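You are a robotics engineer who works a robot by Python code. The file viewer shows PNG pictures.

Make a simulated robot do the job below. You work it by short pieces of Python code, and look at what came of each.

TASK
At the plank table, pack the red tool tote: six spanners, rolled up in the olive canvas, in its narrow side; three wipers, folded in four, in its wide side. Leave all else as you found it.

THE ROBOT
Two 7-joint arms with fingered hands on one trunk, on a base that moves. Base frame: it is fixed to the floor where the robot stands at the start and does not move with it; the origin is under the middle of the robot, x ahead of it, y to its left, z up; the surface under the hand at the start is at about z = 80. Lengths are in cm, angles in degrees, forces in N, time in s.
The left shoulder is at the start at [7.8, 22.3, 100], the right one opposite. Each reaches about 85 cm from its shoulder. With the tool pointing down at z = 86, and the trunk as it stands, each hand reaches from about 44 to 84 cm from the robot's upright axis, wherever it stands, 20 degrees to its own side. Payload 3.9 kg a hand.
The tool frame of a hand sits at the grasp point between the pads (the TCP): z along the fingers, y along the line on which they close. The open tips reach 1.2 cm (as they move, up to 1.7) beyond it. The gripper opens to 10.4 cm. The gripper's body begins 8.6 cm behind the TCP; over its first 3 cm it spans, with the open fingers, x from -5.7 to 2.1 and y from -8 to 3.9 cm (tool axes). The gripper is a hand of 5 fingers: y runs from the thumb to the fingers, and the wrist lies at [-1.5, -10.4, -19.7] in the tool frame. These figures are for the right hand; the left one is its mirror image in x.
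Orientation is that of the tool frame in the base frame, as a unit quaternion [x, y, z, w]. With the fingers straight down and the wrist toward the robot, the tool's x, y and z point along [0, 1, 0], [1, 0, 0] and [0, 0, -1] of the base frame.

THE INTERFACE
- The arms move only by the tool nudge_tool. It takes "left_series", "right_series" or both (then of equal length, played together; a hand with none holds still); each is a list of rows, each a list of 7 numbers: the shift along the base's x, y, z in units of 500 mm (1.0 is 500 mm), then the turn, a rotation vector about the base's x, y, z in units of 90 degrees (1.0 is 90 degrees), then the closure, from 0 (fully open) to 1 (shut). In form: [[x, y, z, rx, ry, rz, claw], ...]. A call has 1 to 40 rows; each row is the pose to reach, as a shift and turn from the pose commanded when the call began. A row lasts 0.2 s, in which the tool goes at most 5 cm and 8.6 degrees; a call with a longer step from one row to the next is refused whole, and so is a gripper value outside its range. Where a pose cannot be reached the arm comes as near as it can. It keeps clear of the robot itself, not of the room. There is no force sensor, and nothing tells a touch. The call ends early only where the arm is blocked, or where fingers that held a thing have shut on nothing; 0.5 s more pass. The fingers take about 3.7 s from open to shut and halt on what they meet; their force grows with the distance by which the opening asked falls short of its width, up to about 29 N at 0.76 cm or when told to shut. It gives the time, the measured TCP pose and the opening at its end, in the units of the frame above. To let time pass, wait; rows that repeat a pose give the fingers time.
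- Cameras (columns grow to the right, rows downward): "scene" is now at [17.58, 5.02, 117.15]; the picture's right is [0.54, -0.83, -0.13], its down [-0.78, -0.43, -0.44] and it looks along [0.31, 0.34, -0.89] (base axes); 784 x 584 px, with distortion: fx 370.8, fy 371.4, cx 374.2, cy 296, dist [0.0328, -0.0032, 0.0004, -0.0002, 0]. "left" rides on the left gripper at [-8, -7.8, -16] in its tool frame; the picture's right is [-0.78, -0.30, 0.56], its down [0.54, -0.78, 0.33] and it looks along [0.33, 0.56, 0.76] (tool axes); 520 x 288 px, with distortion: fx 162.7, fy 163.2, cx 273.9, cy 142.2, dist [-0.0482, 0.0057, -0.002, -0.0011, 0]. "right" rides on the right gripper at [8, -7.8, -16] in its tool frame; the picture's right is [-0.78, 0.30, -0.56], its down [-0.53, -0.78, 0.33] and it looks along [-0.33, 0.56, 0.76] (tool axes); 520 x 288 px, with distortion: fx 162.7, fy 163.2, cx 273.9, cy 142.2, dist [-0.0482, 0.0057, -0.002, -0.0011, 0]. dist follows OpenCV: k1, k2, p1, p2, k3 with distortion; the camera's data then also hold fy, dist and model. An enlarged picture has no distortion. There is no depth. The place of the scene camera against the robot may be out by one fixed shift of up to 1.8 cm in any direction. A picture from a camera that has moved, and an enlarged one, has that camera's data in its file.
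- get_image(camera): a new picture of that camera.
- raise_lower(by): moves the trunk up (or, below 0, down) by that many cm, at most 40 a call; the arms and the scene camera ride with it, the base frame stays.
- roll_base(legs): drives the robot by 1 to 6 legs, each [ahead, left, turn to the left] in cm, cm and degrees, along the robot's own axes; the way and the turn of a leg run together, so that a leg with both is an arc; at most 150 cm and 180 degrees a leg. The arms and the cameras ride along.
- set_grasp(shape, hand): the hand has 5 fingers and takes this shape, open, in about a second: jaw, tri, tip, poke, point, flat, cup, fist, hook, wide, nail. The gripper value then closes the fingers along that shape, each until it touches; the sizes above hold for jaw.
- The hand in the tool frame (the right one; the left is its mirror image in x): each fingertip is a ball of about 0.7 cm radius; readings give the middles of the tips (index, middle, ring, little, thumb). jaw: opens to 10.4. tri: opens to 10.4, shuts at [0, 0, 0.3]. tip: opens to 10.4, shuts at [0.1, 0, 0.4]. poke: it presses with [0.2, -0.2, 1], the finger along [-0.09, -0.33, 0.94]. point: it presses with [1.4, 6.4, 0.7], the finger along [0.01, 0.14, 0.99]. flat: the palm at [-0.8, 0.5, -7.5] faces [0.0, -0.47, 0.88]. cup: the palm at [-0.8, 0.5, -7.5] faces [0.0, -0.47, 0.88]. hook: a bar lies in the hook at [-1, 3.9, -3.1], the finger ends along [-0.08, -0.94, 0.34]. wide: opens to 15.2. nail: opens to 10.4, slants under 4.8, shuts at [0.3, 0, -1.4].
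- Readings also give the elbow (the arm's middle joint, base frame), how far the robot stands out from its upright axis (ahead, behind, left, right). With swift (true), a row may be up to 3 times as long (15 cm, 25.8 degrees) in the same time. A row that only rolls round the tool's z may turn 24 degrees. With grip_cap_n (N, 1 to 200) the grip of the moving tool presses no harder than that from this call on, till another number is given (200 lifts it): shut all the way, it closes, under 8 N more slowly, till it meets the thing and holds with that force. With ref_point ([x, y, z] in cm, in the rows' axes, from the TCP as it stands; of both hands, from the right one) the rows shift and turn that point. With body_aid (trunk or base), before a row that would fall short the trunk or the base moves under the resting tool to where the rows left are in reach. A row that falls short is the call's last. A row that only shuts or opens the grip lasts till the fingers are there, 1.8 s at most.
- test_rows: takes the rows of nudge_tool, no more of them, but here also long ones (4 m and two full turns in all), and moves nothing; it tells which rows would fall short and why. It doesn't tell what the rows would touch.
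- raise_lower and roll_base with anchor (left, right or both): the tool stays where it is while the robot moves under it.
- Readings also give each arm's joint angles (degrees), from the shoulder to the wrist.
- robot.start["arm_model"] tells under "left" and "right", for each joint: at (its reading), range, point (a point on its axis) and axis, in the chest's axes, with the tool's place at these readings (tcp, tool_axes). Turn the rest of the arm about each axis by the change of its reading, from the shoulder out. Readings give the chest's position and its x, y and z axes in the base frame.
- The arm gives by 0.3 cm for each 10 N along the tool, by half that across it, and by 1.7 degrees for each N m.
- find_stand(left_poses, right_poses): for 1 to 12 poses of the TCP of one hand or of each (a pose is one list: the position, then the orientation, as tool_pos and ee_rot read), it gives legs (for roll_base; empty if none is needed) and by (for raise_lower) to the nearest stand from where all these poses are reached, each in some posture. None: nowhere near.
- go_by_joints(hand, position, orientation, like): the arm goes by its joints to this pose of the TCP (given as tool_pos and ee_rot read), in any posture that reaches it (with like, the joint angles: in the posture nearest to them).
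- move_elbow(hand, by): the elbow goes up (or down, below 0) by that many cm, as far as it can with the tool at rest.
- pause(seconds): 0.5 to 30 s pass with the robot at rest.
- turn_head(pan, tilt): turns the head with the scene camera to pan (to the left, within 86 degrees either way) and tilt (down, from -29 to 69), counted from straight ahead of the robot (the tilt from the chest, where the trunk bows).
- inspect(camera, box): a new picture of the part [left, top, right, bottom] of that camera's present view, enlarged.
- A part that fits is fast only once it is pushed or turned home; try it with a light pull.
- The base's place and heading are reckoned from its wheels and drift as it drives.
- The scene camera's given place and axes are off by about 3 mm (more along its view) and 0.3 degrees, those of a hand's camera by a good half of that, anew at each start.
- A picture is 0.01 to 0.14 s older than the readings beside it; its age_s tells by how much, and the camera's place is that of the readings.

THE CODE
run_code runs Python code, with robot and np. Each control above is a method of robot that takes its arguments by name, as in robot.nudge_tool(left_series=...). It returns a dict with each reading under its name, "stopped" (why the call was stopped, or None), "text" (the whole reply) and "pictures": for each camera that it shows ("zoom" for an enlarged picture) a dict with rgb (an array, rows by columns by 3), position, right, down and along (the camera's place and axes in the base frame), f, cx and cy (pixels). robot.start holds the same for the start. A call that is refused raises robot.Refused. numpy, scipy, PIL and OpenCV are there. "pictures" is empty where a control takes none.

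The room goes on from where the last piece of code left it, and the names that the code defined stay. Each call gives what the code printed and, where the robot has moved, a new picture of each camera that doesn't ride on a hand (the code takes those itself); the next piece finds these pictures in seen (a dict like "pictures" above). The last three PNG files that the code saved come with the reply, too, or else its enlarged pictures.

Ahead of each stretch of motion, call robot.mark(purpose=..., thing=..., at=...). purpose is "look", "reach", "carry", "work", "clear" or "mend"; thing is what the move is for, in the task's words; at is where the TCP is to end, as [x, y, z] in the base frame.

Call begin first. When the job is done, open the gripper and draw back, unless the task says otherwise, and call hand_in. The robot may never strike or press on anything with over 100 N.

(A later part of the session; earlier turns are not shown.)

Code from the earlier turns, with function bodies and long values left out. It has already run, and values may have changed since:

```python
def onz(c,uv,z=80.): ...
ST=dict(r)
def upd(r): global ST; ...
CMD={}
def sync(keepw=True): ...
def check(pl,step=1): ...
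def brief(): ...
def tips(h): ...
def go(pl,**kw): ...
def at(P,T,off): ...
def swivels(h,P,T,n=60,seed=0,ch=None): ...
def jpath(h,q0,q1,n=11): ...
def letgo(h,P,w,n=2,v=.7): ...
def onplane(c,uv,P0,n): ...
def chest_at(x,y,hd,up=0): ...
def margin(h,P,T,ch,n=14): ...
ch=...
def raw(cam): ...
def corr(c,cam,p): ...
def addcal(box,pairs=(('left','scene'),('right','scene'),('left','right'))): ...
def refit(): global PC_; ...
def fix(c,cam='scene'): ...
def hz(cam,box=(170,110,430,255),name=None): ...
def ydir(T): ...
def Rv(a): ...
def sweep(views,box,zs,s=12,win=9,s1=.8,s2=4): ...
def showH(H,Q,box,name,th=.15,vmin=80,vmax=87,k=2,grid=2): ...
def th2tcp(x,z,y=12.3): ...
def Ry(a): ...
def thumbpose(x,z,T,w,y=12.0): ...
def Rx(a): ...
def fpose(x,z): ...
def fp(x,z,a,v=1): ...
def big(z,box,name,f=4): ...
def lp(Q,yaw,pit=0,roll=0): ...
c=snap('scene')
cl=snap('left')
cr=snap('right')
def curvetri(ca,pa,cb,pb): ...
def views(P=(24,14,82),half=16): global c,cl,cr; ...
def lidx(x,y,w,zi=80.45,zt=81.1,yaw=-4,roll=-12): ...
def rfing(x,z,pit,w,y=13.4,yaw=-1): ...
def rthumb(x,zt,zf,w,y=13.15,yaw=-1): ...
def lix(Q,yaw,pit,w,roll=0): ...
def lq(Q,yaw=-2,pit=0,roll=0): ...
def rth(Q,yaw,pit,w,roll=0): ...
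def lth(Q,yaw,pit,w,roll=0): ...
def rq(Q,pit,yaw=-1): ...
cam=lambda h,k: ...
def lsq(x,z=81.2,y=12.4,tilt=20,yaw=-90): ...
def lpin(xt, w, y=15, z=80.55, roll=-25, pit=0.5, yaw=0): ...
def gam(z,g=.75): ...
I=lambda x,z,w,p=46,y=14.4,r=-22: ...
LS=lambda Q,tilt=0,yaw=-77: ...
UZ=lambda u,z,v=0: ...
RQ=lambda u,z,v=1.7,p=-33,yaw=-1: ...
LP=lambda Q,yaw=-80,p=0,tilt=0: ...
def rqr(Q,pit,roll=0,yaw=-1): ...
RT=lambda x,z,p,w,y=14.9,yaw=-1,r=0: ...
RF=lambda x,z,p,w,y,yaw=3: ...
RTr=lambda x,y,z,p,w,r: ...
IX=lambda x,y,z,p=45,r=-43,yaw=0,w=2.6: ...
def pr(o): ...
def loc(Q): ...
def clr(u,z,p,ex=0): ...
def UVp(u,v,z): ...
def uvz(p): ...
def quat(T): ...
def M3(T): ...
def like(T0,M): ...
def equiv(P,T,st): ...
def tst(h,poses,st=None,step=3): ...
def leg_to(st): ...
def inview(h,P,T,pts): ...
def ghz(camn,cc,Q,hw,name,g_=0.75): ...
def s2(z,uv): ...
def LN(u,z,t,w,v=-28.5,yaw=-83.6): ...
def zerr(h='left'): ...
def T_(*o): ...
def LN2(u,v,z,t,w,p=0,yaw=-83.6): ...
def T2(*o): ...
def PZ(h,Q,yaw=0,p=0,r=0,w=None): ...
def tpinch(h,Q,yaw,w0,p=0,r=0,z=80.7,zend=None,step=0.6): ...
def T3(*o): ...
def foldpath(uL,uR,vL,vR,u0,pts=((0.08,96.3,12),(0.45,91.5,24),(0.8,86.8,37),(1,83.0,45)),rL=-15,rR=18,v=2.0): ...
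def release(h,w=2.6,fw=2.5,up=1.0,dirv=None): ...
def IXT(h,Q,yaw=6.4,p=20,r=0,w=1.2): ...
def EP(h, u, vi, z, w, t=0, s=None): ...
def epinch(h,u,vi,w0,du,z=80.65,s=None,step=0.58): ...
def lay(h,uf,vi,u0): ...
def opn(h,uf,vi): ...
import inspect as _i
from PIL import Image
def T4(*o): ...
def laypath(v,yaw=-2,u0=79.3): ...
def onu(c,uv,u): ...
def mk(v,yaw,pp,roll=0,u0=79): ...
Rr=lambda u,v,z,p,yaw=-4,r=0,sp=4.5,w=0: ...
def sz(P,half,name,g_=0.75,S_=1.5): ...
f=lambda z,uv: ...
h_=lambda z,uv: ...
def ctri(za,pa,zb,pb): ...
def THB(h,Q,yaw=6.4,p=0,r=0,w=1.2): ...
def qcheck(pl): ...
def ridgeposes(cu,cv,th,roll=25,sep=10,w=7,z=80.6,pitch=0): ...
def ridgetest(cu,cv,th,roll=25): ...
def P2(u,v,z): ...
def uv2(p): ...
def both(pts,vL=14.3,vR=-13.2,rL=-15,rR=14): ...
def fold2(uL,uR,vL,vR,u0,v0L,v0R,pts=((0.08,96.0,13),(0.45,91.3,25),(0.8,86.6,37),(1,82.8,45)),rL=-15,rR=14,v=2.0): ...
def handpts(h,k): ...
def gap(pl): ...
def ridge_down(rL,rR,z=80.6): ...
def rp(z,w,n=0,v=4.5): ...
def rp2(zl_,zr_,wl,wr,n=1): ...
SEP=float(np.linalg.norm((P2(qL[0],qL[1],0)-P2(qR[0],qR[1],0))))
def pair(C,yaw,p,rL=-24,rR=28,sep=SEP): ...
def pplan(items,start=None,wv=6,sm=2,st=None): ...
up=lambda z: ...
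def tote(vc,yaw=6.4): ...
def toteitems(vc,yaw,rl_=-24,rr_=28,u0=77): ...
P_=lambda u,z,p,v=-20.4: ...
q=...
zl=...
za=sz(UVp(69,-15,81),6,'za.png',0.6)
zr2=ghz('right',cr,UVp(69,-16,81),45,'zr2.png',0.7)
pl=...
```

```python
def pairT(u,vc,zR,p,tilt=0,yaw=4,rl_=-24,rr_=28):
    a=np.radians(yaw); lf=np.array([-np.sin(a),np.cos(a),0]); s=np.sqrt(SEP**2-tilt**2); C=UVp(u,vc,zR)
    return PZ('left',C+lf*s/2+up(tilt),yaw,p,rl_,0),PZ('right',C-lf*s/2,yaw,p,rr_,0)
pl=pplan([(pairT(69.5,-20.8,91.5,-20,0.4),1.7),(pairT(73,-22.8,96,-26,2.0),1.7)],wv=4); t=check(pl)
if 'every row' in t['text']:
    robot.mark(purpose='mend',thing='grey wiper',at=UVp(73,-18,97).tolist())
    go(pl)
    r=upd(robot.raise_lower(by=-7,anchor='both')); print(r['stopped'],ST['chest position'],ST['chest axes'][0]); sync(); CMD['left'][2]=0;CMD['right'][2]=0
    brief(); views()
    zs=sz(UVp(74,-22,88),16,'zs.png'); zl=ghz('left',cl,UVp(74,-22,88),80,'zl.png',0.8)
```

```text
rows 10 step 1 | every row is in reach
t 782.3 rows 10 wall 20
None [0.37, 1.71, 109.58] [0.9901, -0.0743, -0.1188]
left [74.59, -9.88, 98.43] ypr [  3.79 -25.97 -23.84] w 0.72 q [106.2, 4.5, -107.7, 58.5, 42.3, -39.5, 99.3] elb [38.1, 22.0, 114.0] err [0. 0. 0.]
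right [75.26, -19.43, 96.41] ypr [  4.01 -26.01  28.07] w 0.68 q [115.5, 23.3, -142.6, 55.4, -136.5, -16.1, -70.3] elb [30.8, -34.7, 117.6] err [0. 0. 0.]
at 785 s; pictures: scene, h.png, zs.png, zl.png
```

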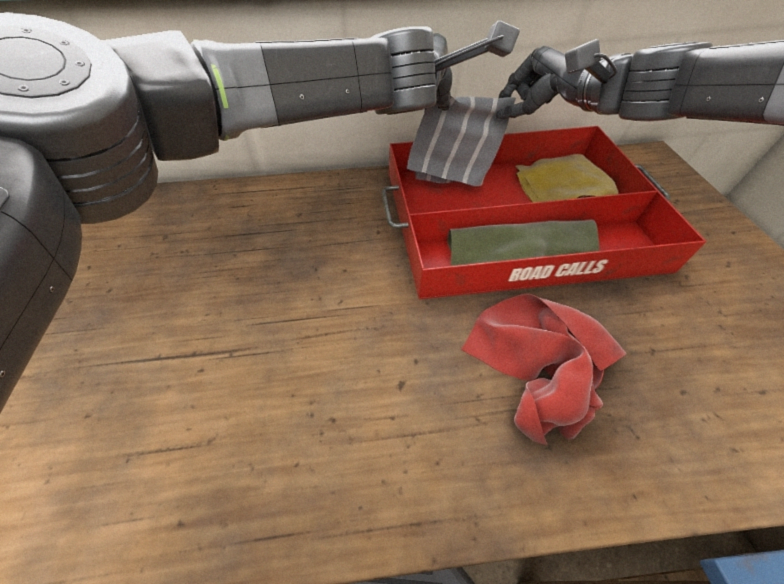

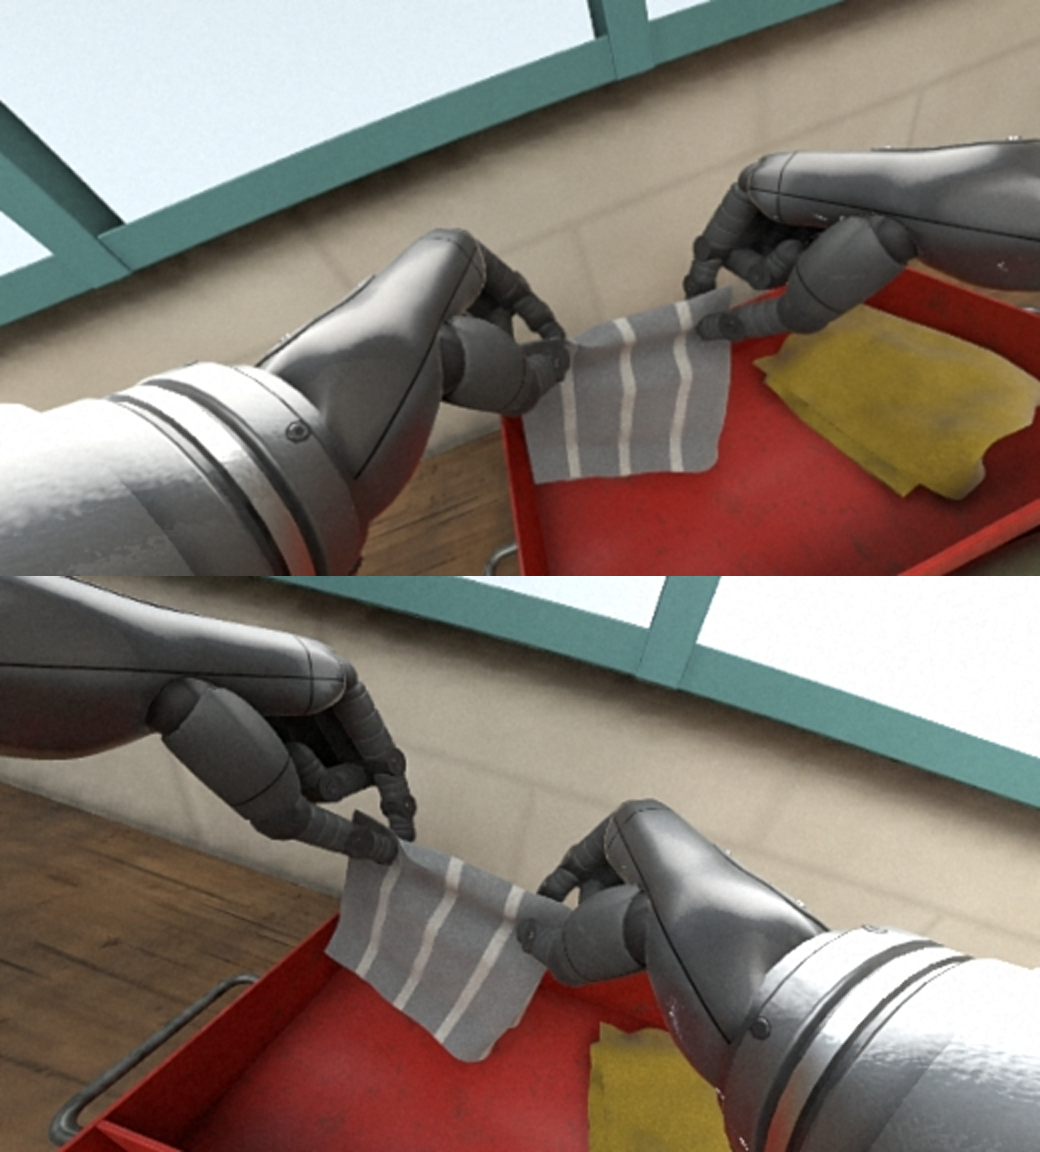

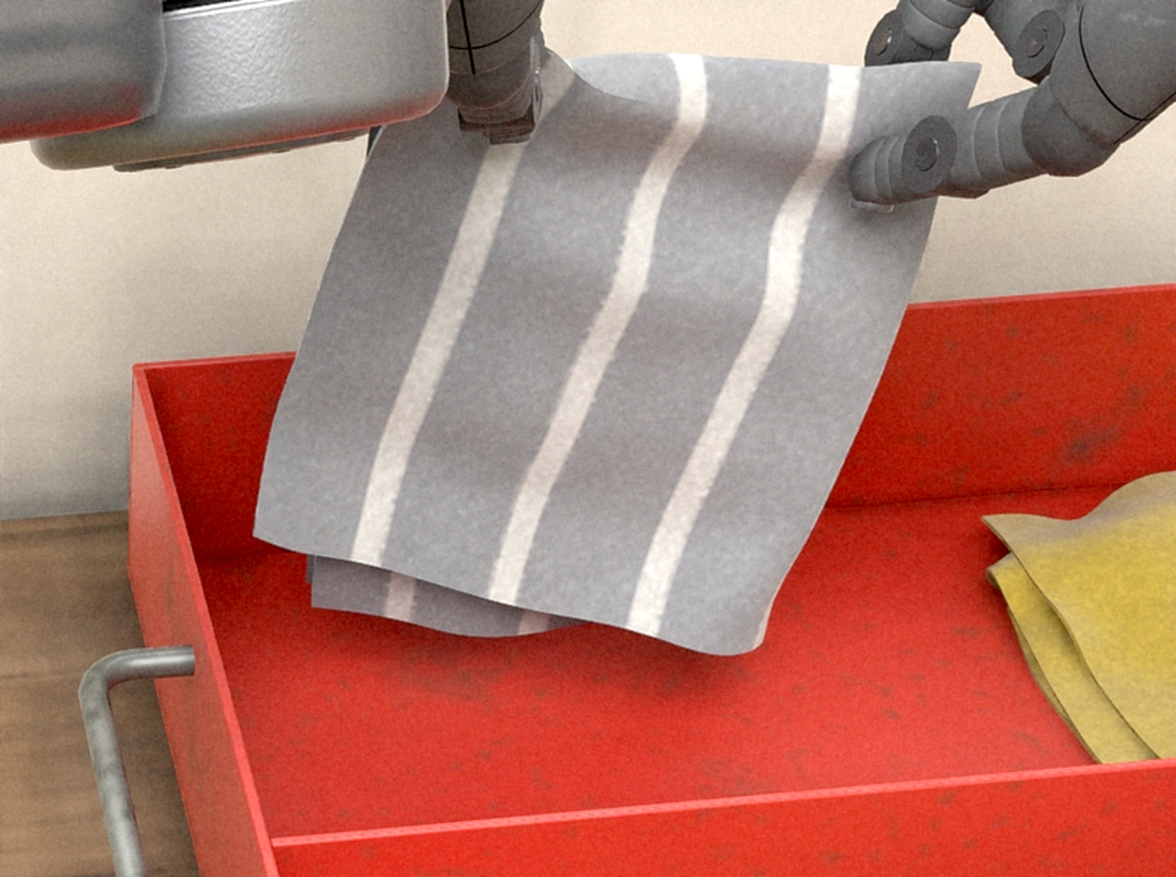

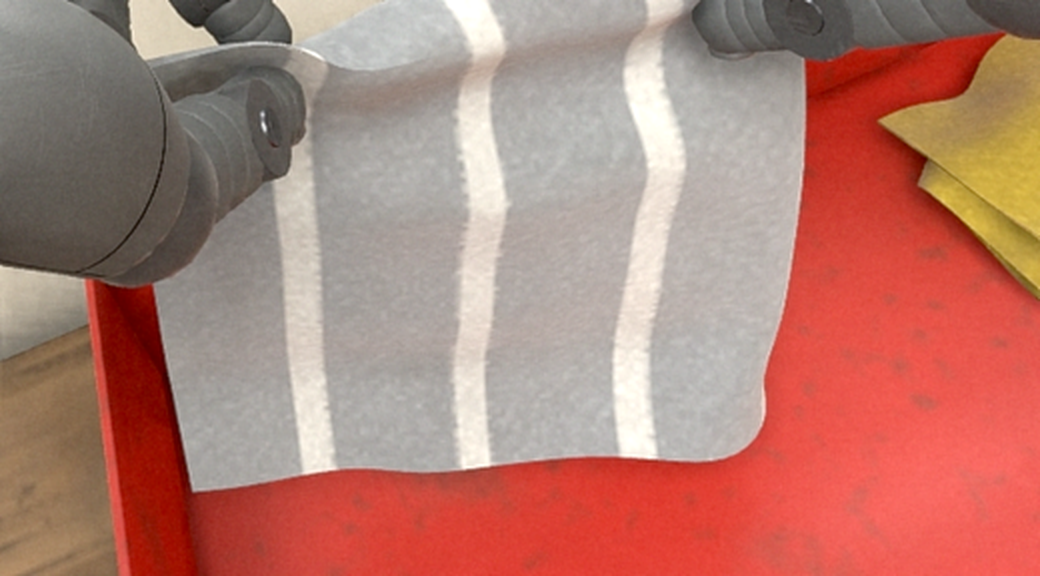

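```python
zr=ghz('right',cr,UVp(73,-20,86),70,'zr.png',0.8)
print('outer near-left',T3(f(zs,(255,535)),h_(zl,(192,491)),(cr,(162.5,188.5))))
print('stripe1',T3(f(zs,(365,562)),h_(zl,(317,471))),'stripe2',T3(f(zs,(502,602)),h_(zl,(475,468))),'stripe3',T3(f(zs,(645,634)),h_(zl,(638,457))))
print('near right',T3(f(zs,(730,655)),h_(zl,(725,459))))
for u_ in (73,74,75): print('inner corner if u',u_,uvz(onu(zs,(312/1.5,606/1.5),u_)),uvz(onu(zs,(470/1.5,636/1.5),u_)))
```

```text
outer near-left ([72.69, -12.64, 86.78], [0.03, 0.15, 0.13])
stripe1 ([72.66, -15.69, 85.68], [0.06, 0.06]) stripe2 ([71.72, -19.39, 84.71], [0.07, 0.07]) stripe3 ([70.8, -23.25, 83.95], [0.11, 0.11])
near right ([70.09, -25.32, 83.59], [0.3, 0.3])
inner corner if u 73 [ 73.   -14.47  84.12] [ 73.   -19.12  82.68]
inner corner if u 74 [ 74.   -14.71  83.39] [ 74.   -19.44  81.93]
inner corner if u 75 [ 75.   -14.95  82.66] [ 75.   -19.77  81.18]
at 785 s; pictures: zr.png
```

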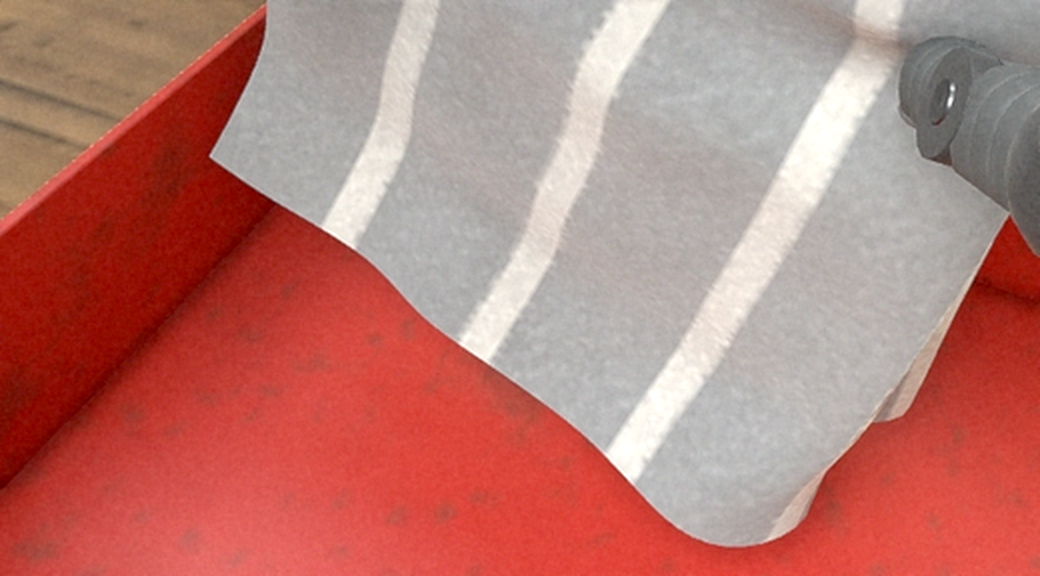

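```python
for u0 in (78.8,78.2,77.6):
    it=[(pairT(u0-0.5,-22.7,94.3,-28,2.0),1.5),(pairT(u0,-22.7,92.7,-28,2.0),0.7),(pairT(u0-2.5,-22.7,92.4,-25,2.0),0.7),(pairT(u0-5.2,-22.5,91.9,-22,1.8),0.8)]
    pl=pplan(it,wv=4,sm=1.5); q=qcheck(pl); print(u0,q)
    if q=='OK': break
if q=='OK':
    go(pl); brief(); views()
    zs=sz(UVp(75,-21,86),15,'zs.png'); zr=ghz('right',cr,UVp(76,-20,84),70,'zr.png',0.8)
```

```text
78.8 OK
t 788.5 rows 15 wall 32
left [75.2, -9.43, 93.89] ypr [  4.09 -21.92 -23.83] w 0.72 q [98.8, 4.0, -101.1, 53.6, 42.1, -39.2, 92.1] elb [38.4, 21.7, 110.1] err [ 0.   -0.01 -0.11]
right [75.92, -18.85, 92.05] ypr [  3.96 -22.    28.1 ] w 0.68 q [109.5, 20.4, -141.2, 48.4, -147.4, -18.0, -58.9] elb [32.2, -33.2, 114.6] err [ 0.05  0.08 -0.14]
at 789 s; pictures: scene, h.png, zs.png, zr.png
```

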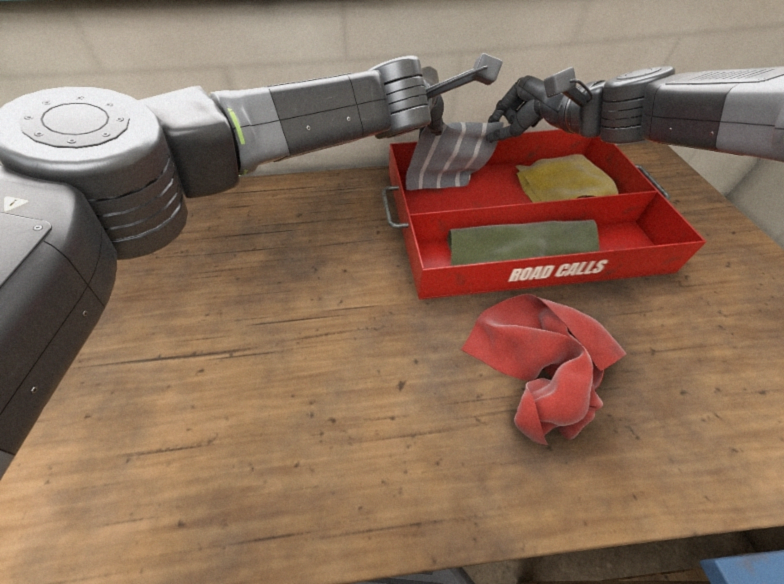

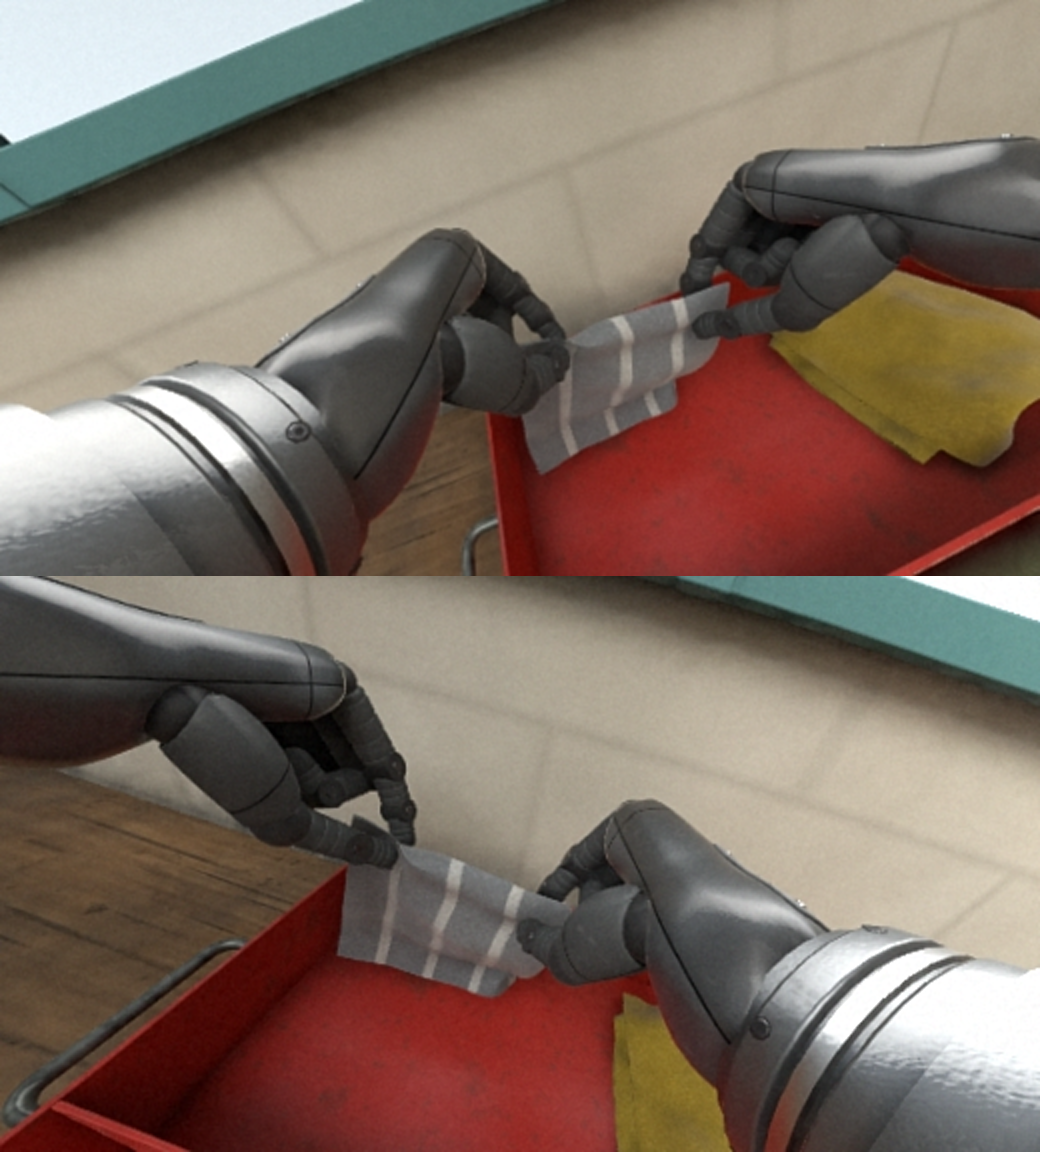

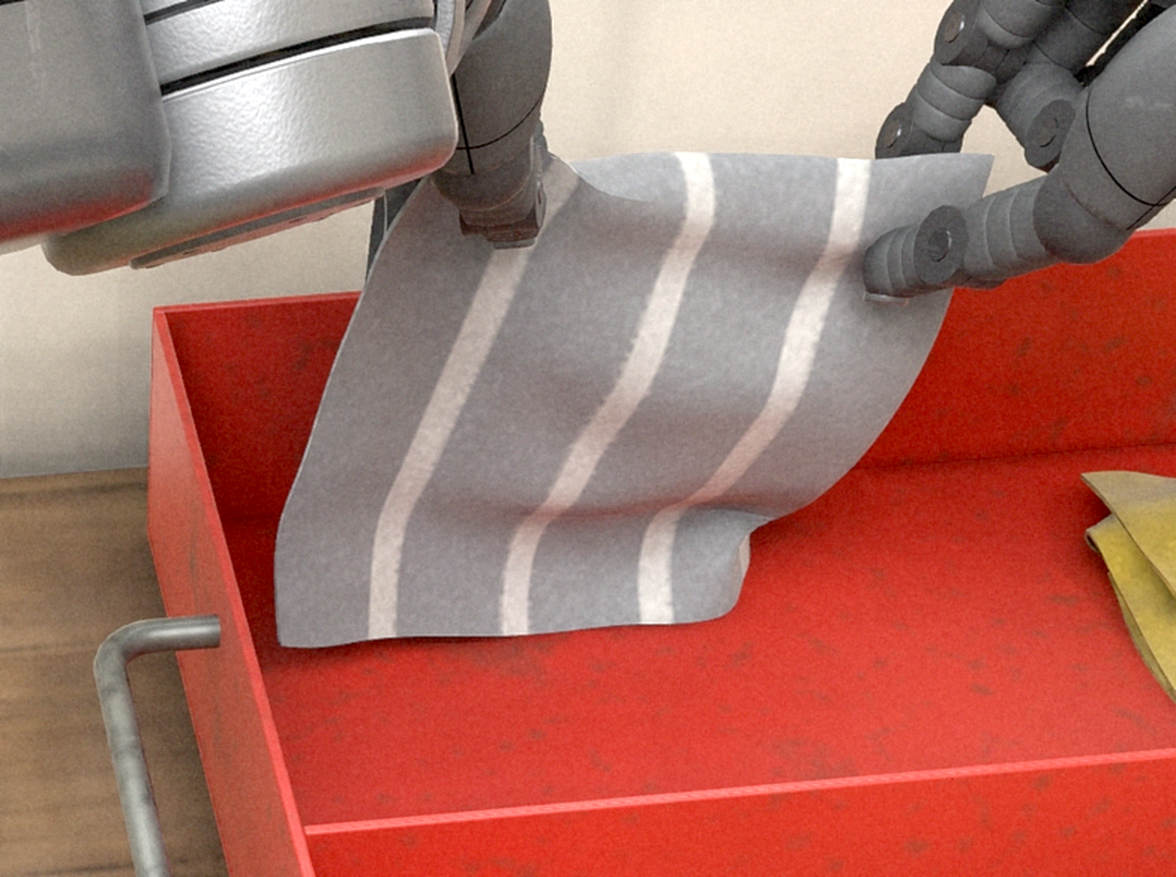

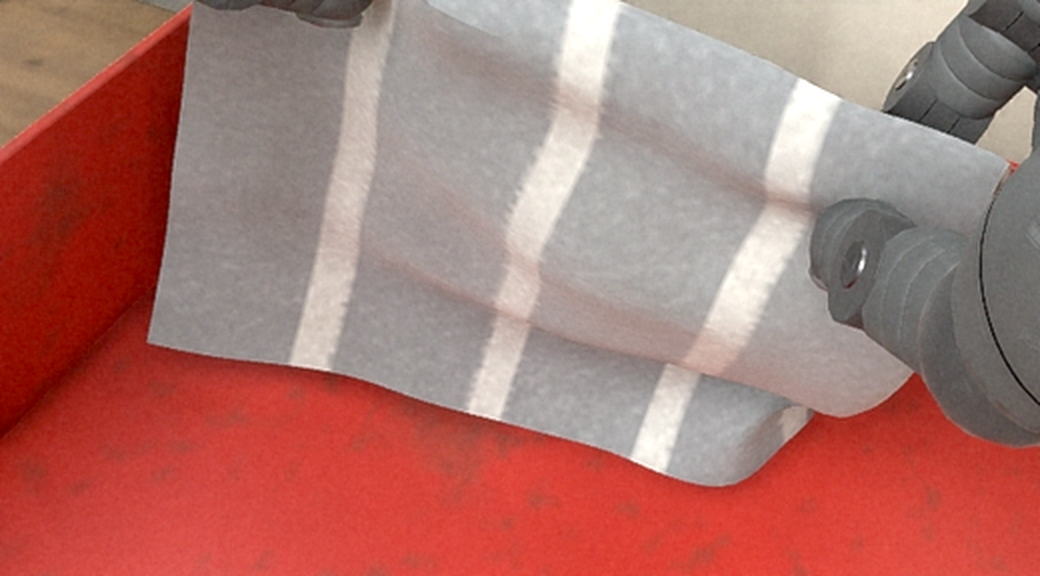

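```python
print('left',T3(f(zs,(280,645)),h_(zr,(148,343))))
print('s1',T3(f(zs,(381,638)),h_(zr,(311,367))),'s2',T3(f(zs,(515,635)),h_(zr,(485,414))),'s3',T3(f(zs,(656,623)),h_(zr,(650,465))))
print('right',T3(f(zs,(725,617)),h_(zr,(725,486))))
print(uvz(tips('right')[[0,4]].mean(0)),uvz(tips('left')[[0,4]].mean(0)))
```

```text
left ([72.92, -12.8, 82.12], [0.01, 0.01])
s1 ([74.01, -15.74, 81.26], [0.03, 0.03]) s2 ([74.63, -19.57, 80.53], [0.04, 0.04]) s3 ([74.8, -23.55, 80.36], [0.0, 0.0])
right ([74.78, -25.41, 80.43], [0.05, 0.05])
[ 73.44 -26.91  91.97] [ 73.78 -17.85  93.78]
at 789 s; pictures: none, as the robot has not moved
```

```python
it=[(pairT(72.4,-21.2,92.5,-19,0.2),0.8),(pairT(69.4,-20.4,92.2,-16,-0.2),0.8)]
pl=pplan(it,wv=4,sm=1.5); q=qcheck(pl); print(q)
if q=='OK':
    go(pl); brief(); views()
    zs=sz(UVp(73,-21,86),15,'zs.png'); zr=ghz('right',cr,UVp(74,-20,84),70,'zr.png',0.8)
```

```text
OK
t 791.1 rows 9 wall 21
left [70.83, -7.66, 92.22] ypr [  4.26 -16.08 -23.86] w 0.72 q [98.9, 11.2, -99.7, 67.8, 43.6, -46.1, 94.7] elb [38.4, 25.8, 110.2] err [ 0.01  0.05 -0.09]
right [71.49, -17.26, 92.41] ypr [  3.9  -15.98  28.16] w 0.68 q [118.5, 22.1, -147.3, 63.7, -147.1, -13.5, -53.8] elb [30.6, -34.2, 119.1] err [-0.01  0.13 -0.09]
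at 791 s; pictures: scene, h.png, zs.png, zr.png
```

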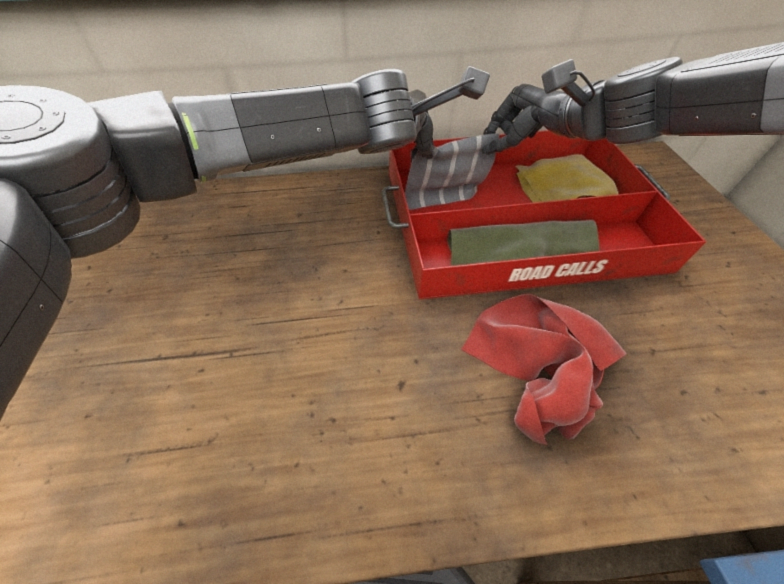

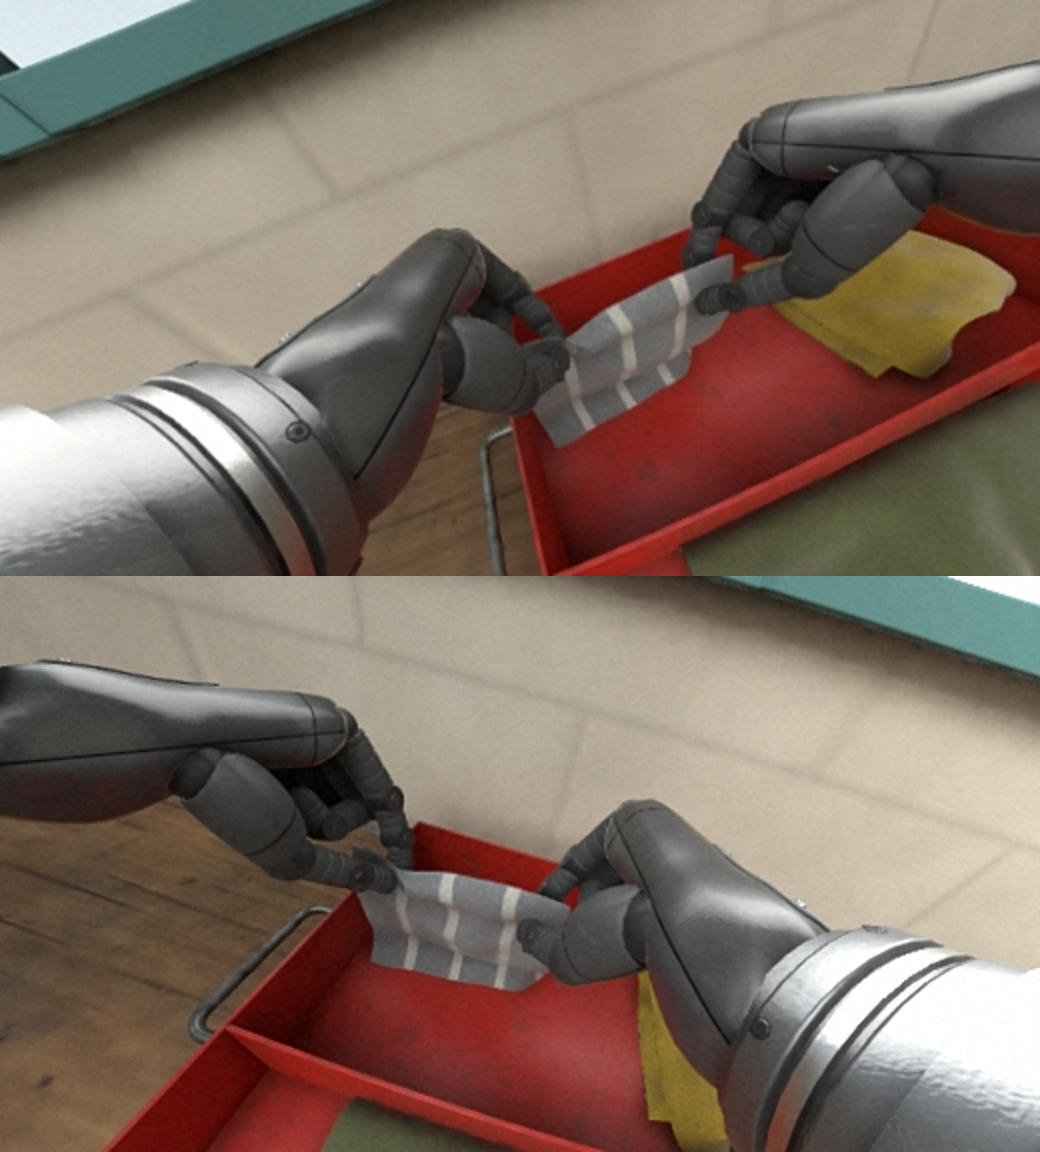

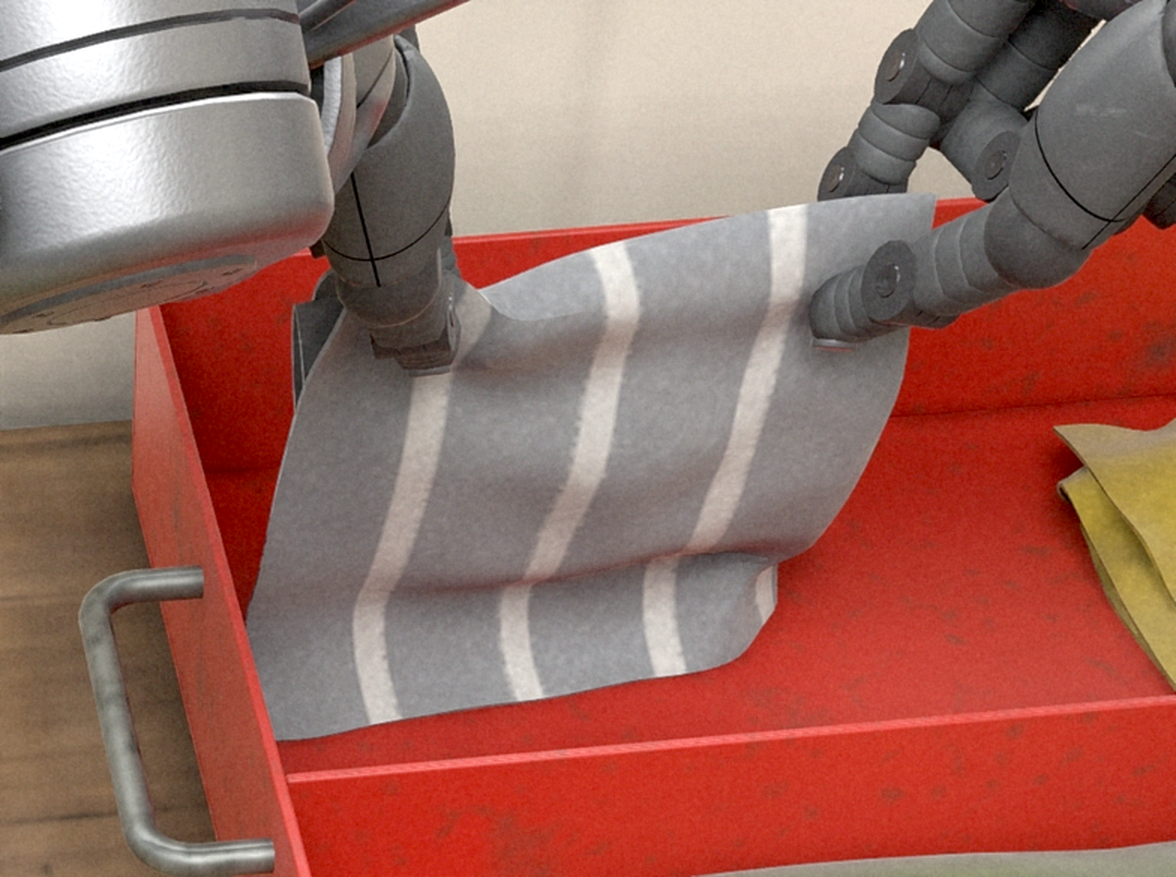

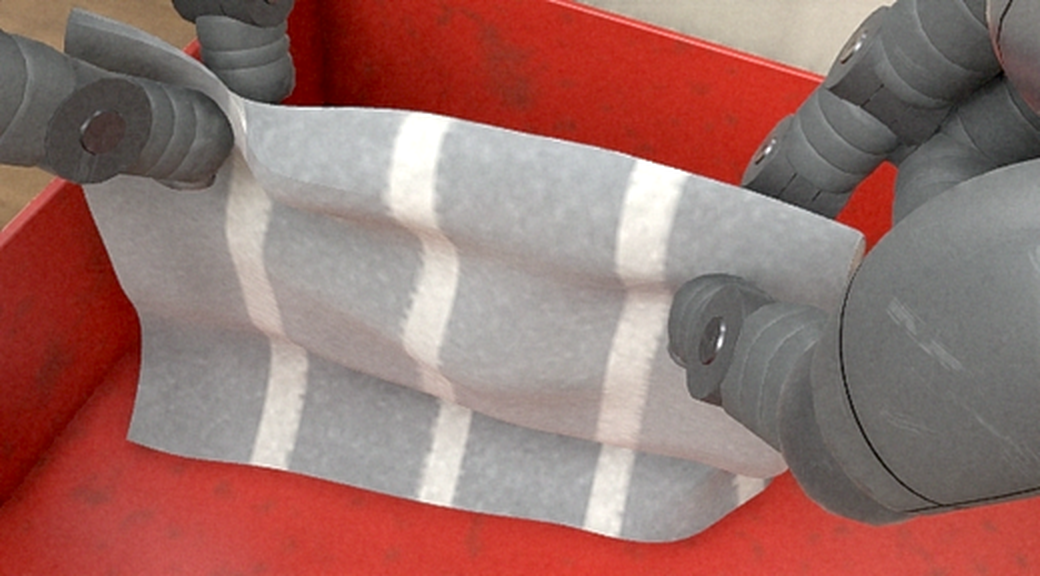

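```python
it=[(pairT(65,-20.9,95.8,-18,0.5),1.5),(pairT(58,-21.3,96.2,-26,0.8),1.6),(pairT(54,-21.3,93.6,-35,0.8),1.3)]
pl=pplan(it,wv=4); q=qcheck(pl); print(q,min(gap(pl)))
if q=='OK':
    go(pl); brief(); views()
    zs=sz(UVp(60,-21,88),15,'zs.png'); zr=ghz('right',cr,UVp(61,-20,87),70,'zr.png',0.8)
```

```text
OK 3.3
t 794.9 rows 15 wall 33
left [55.52, -10.34, 94.6] ypr [  4.2  -35.01 -24.26] w 0.72 q [99.3, 13.8, -104.1, 107.7, 10.9, -79.5, 121.8] elb [38.3, 27.3, 110.1] err [ 0.    0.01 -0.06]
right [56.23, -19.94, 93.77] ypr [  3.66 -34.84  28.22] w 0.68 q [83.2, 64.9, -87.4, 111.9, -165.1, 17.5, -87.5] elb [15.4, -50.6, 105.6] err [ 0.03  0.05 -0.08]
at 795 s; pictures: scene, h.png, zs.png, zr.png
```

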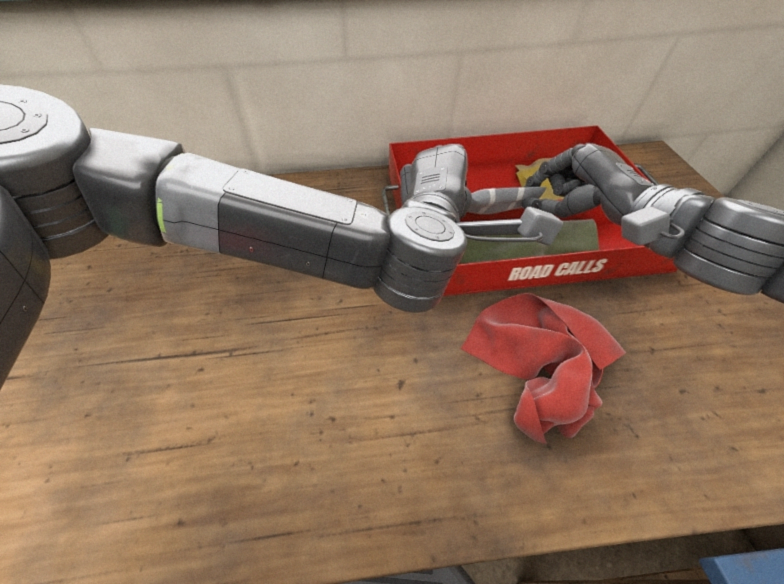

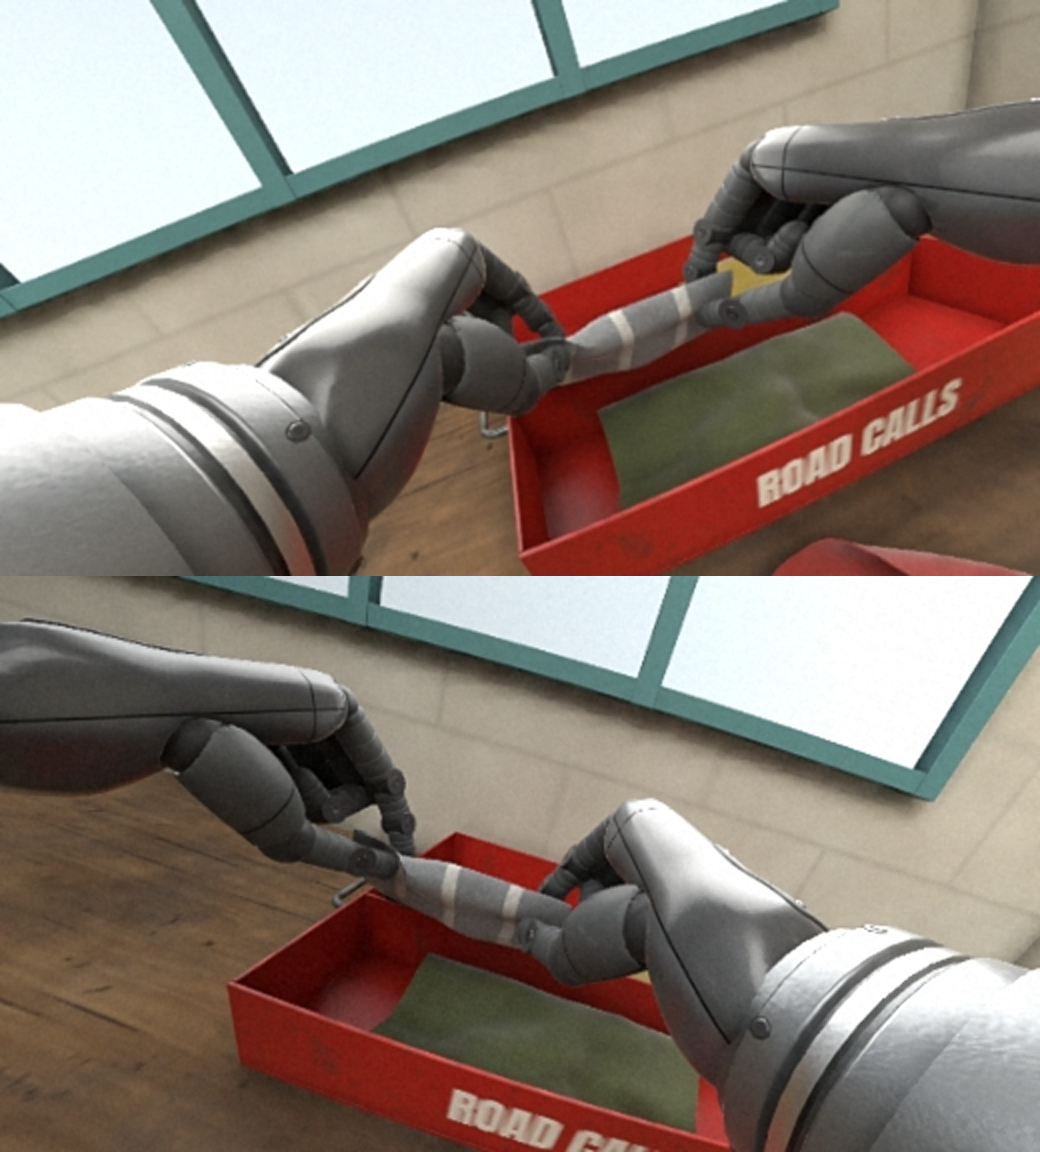

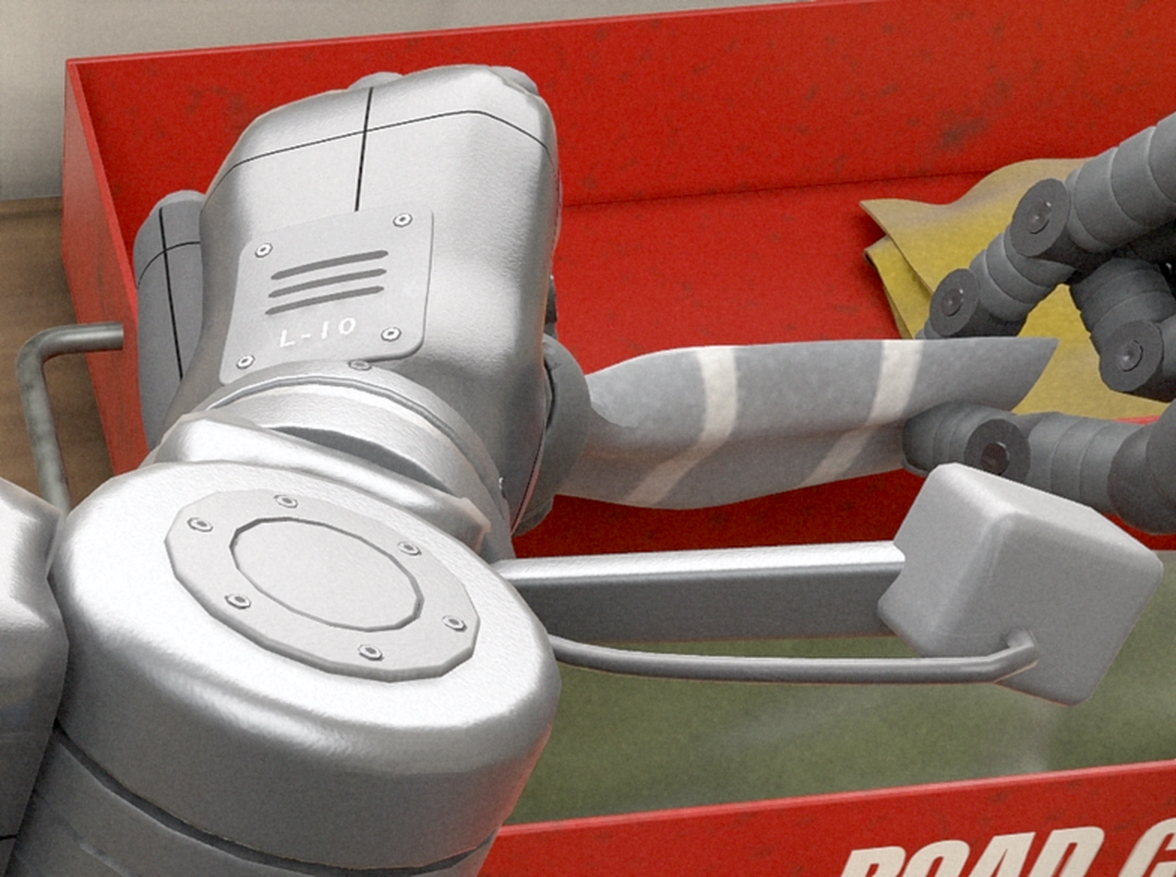

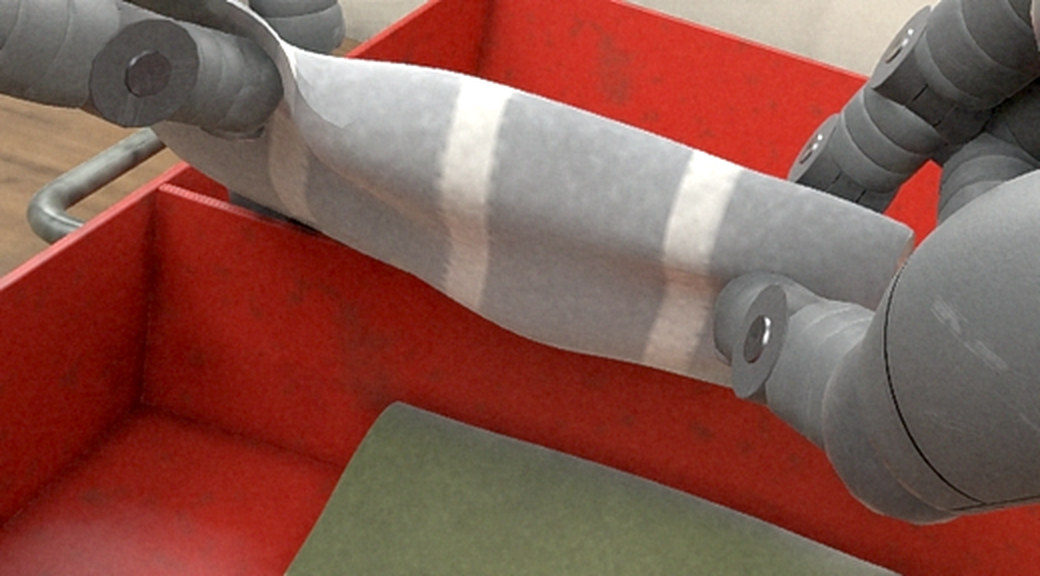

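```python
views()
print(CMD)
```

```text
{'left': [array([ 55.52, -10.35,  94.66]), array([[ 0.17,  0.82,  0.55],
       [ 0.93,  0.06, -0.37],
       [-0.33,  0.57, -0.75]]), np.float64(0.0)], 'right': [array([ 56.2 , -19.99,  93.85]), array([[-0.33,  0.82,  0.47],
       [ 0.86,  0.06,  0.5 ],
       [ 0.38,  0.57, -0.72]]), np.float64(0.0)]}
at 795 s; pictures: h.png
```

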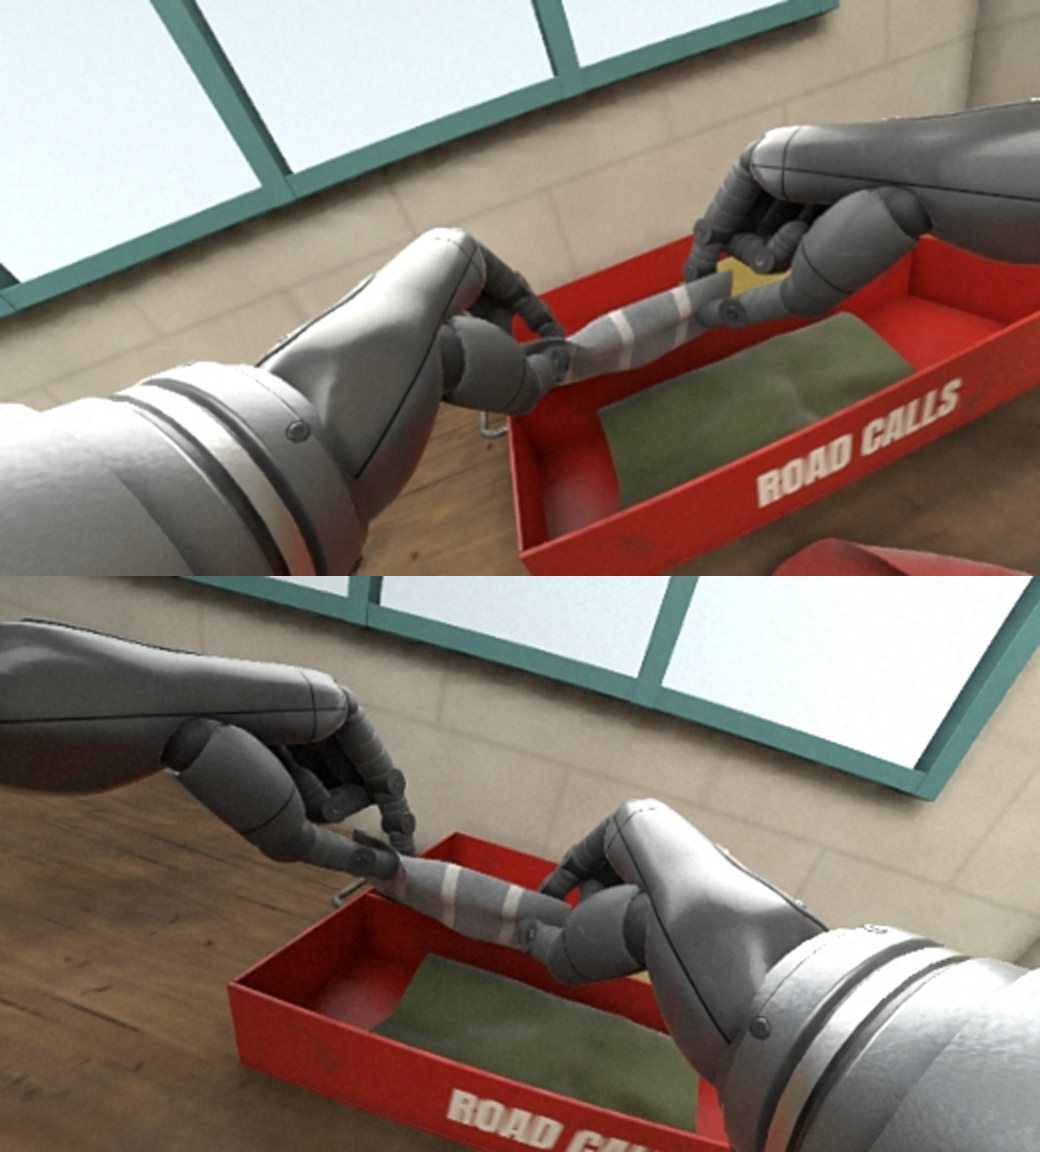

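```python
Image.fromarray(c['rgb']).save('s.png')
z=sz(UVp(64,-24,85),20,'z.png')
print(ST['left_tool_pos'],ST['right_tool_pos'])
```

```text
[55.52, -10.34, 94.6] [56.23, -19.94, 93.77]
at 795 s; pictures: s.png, z.png
```

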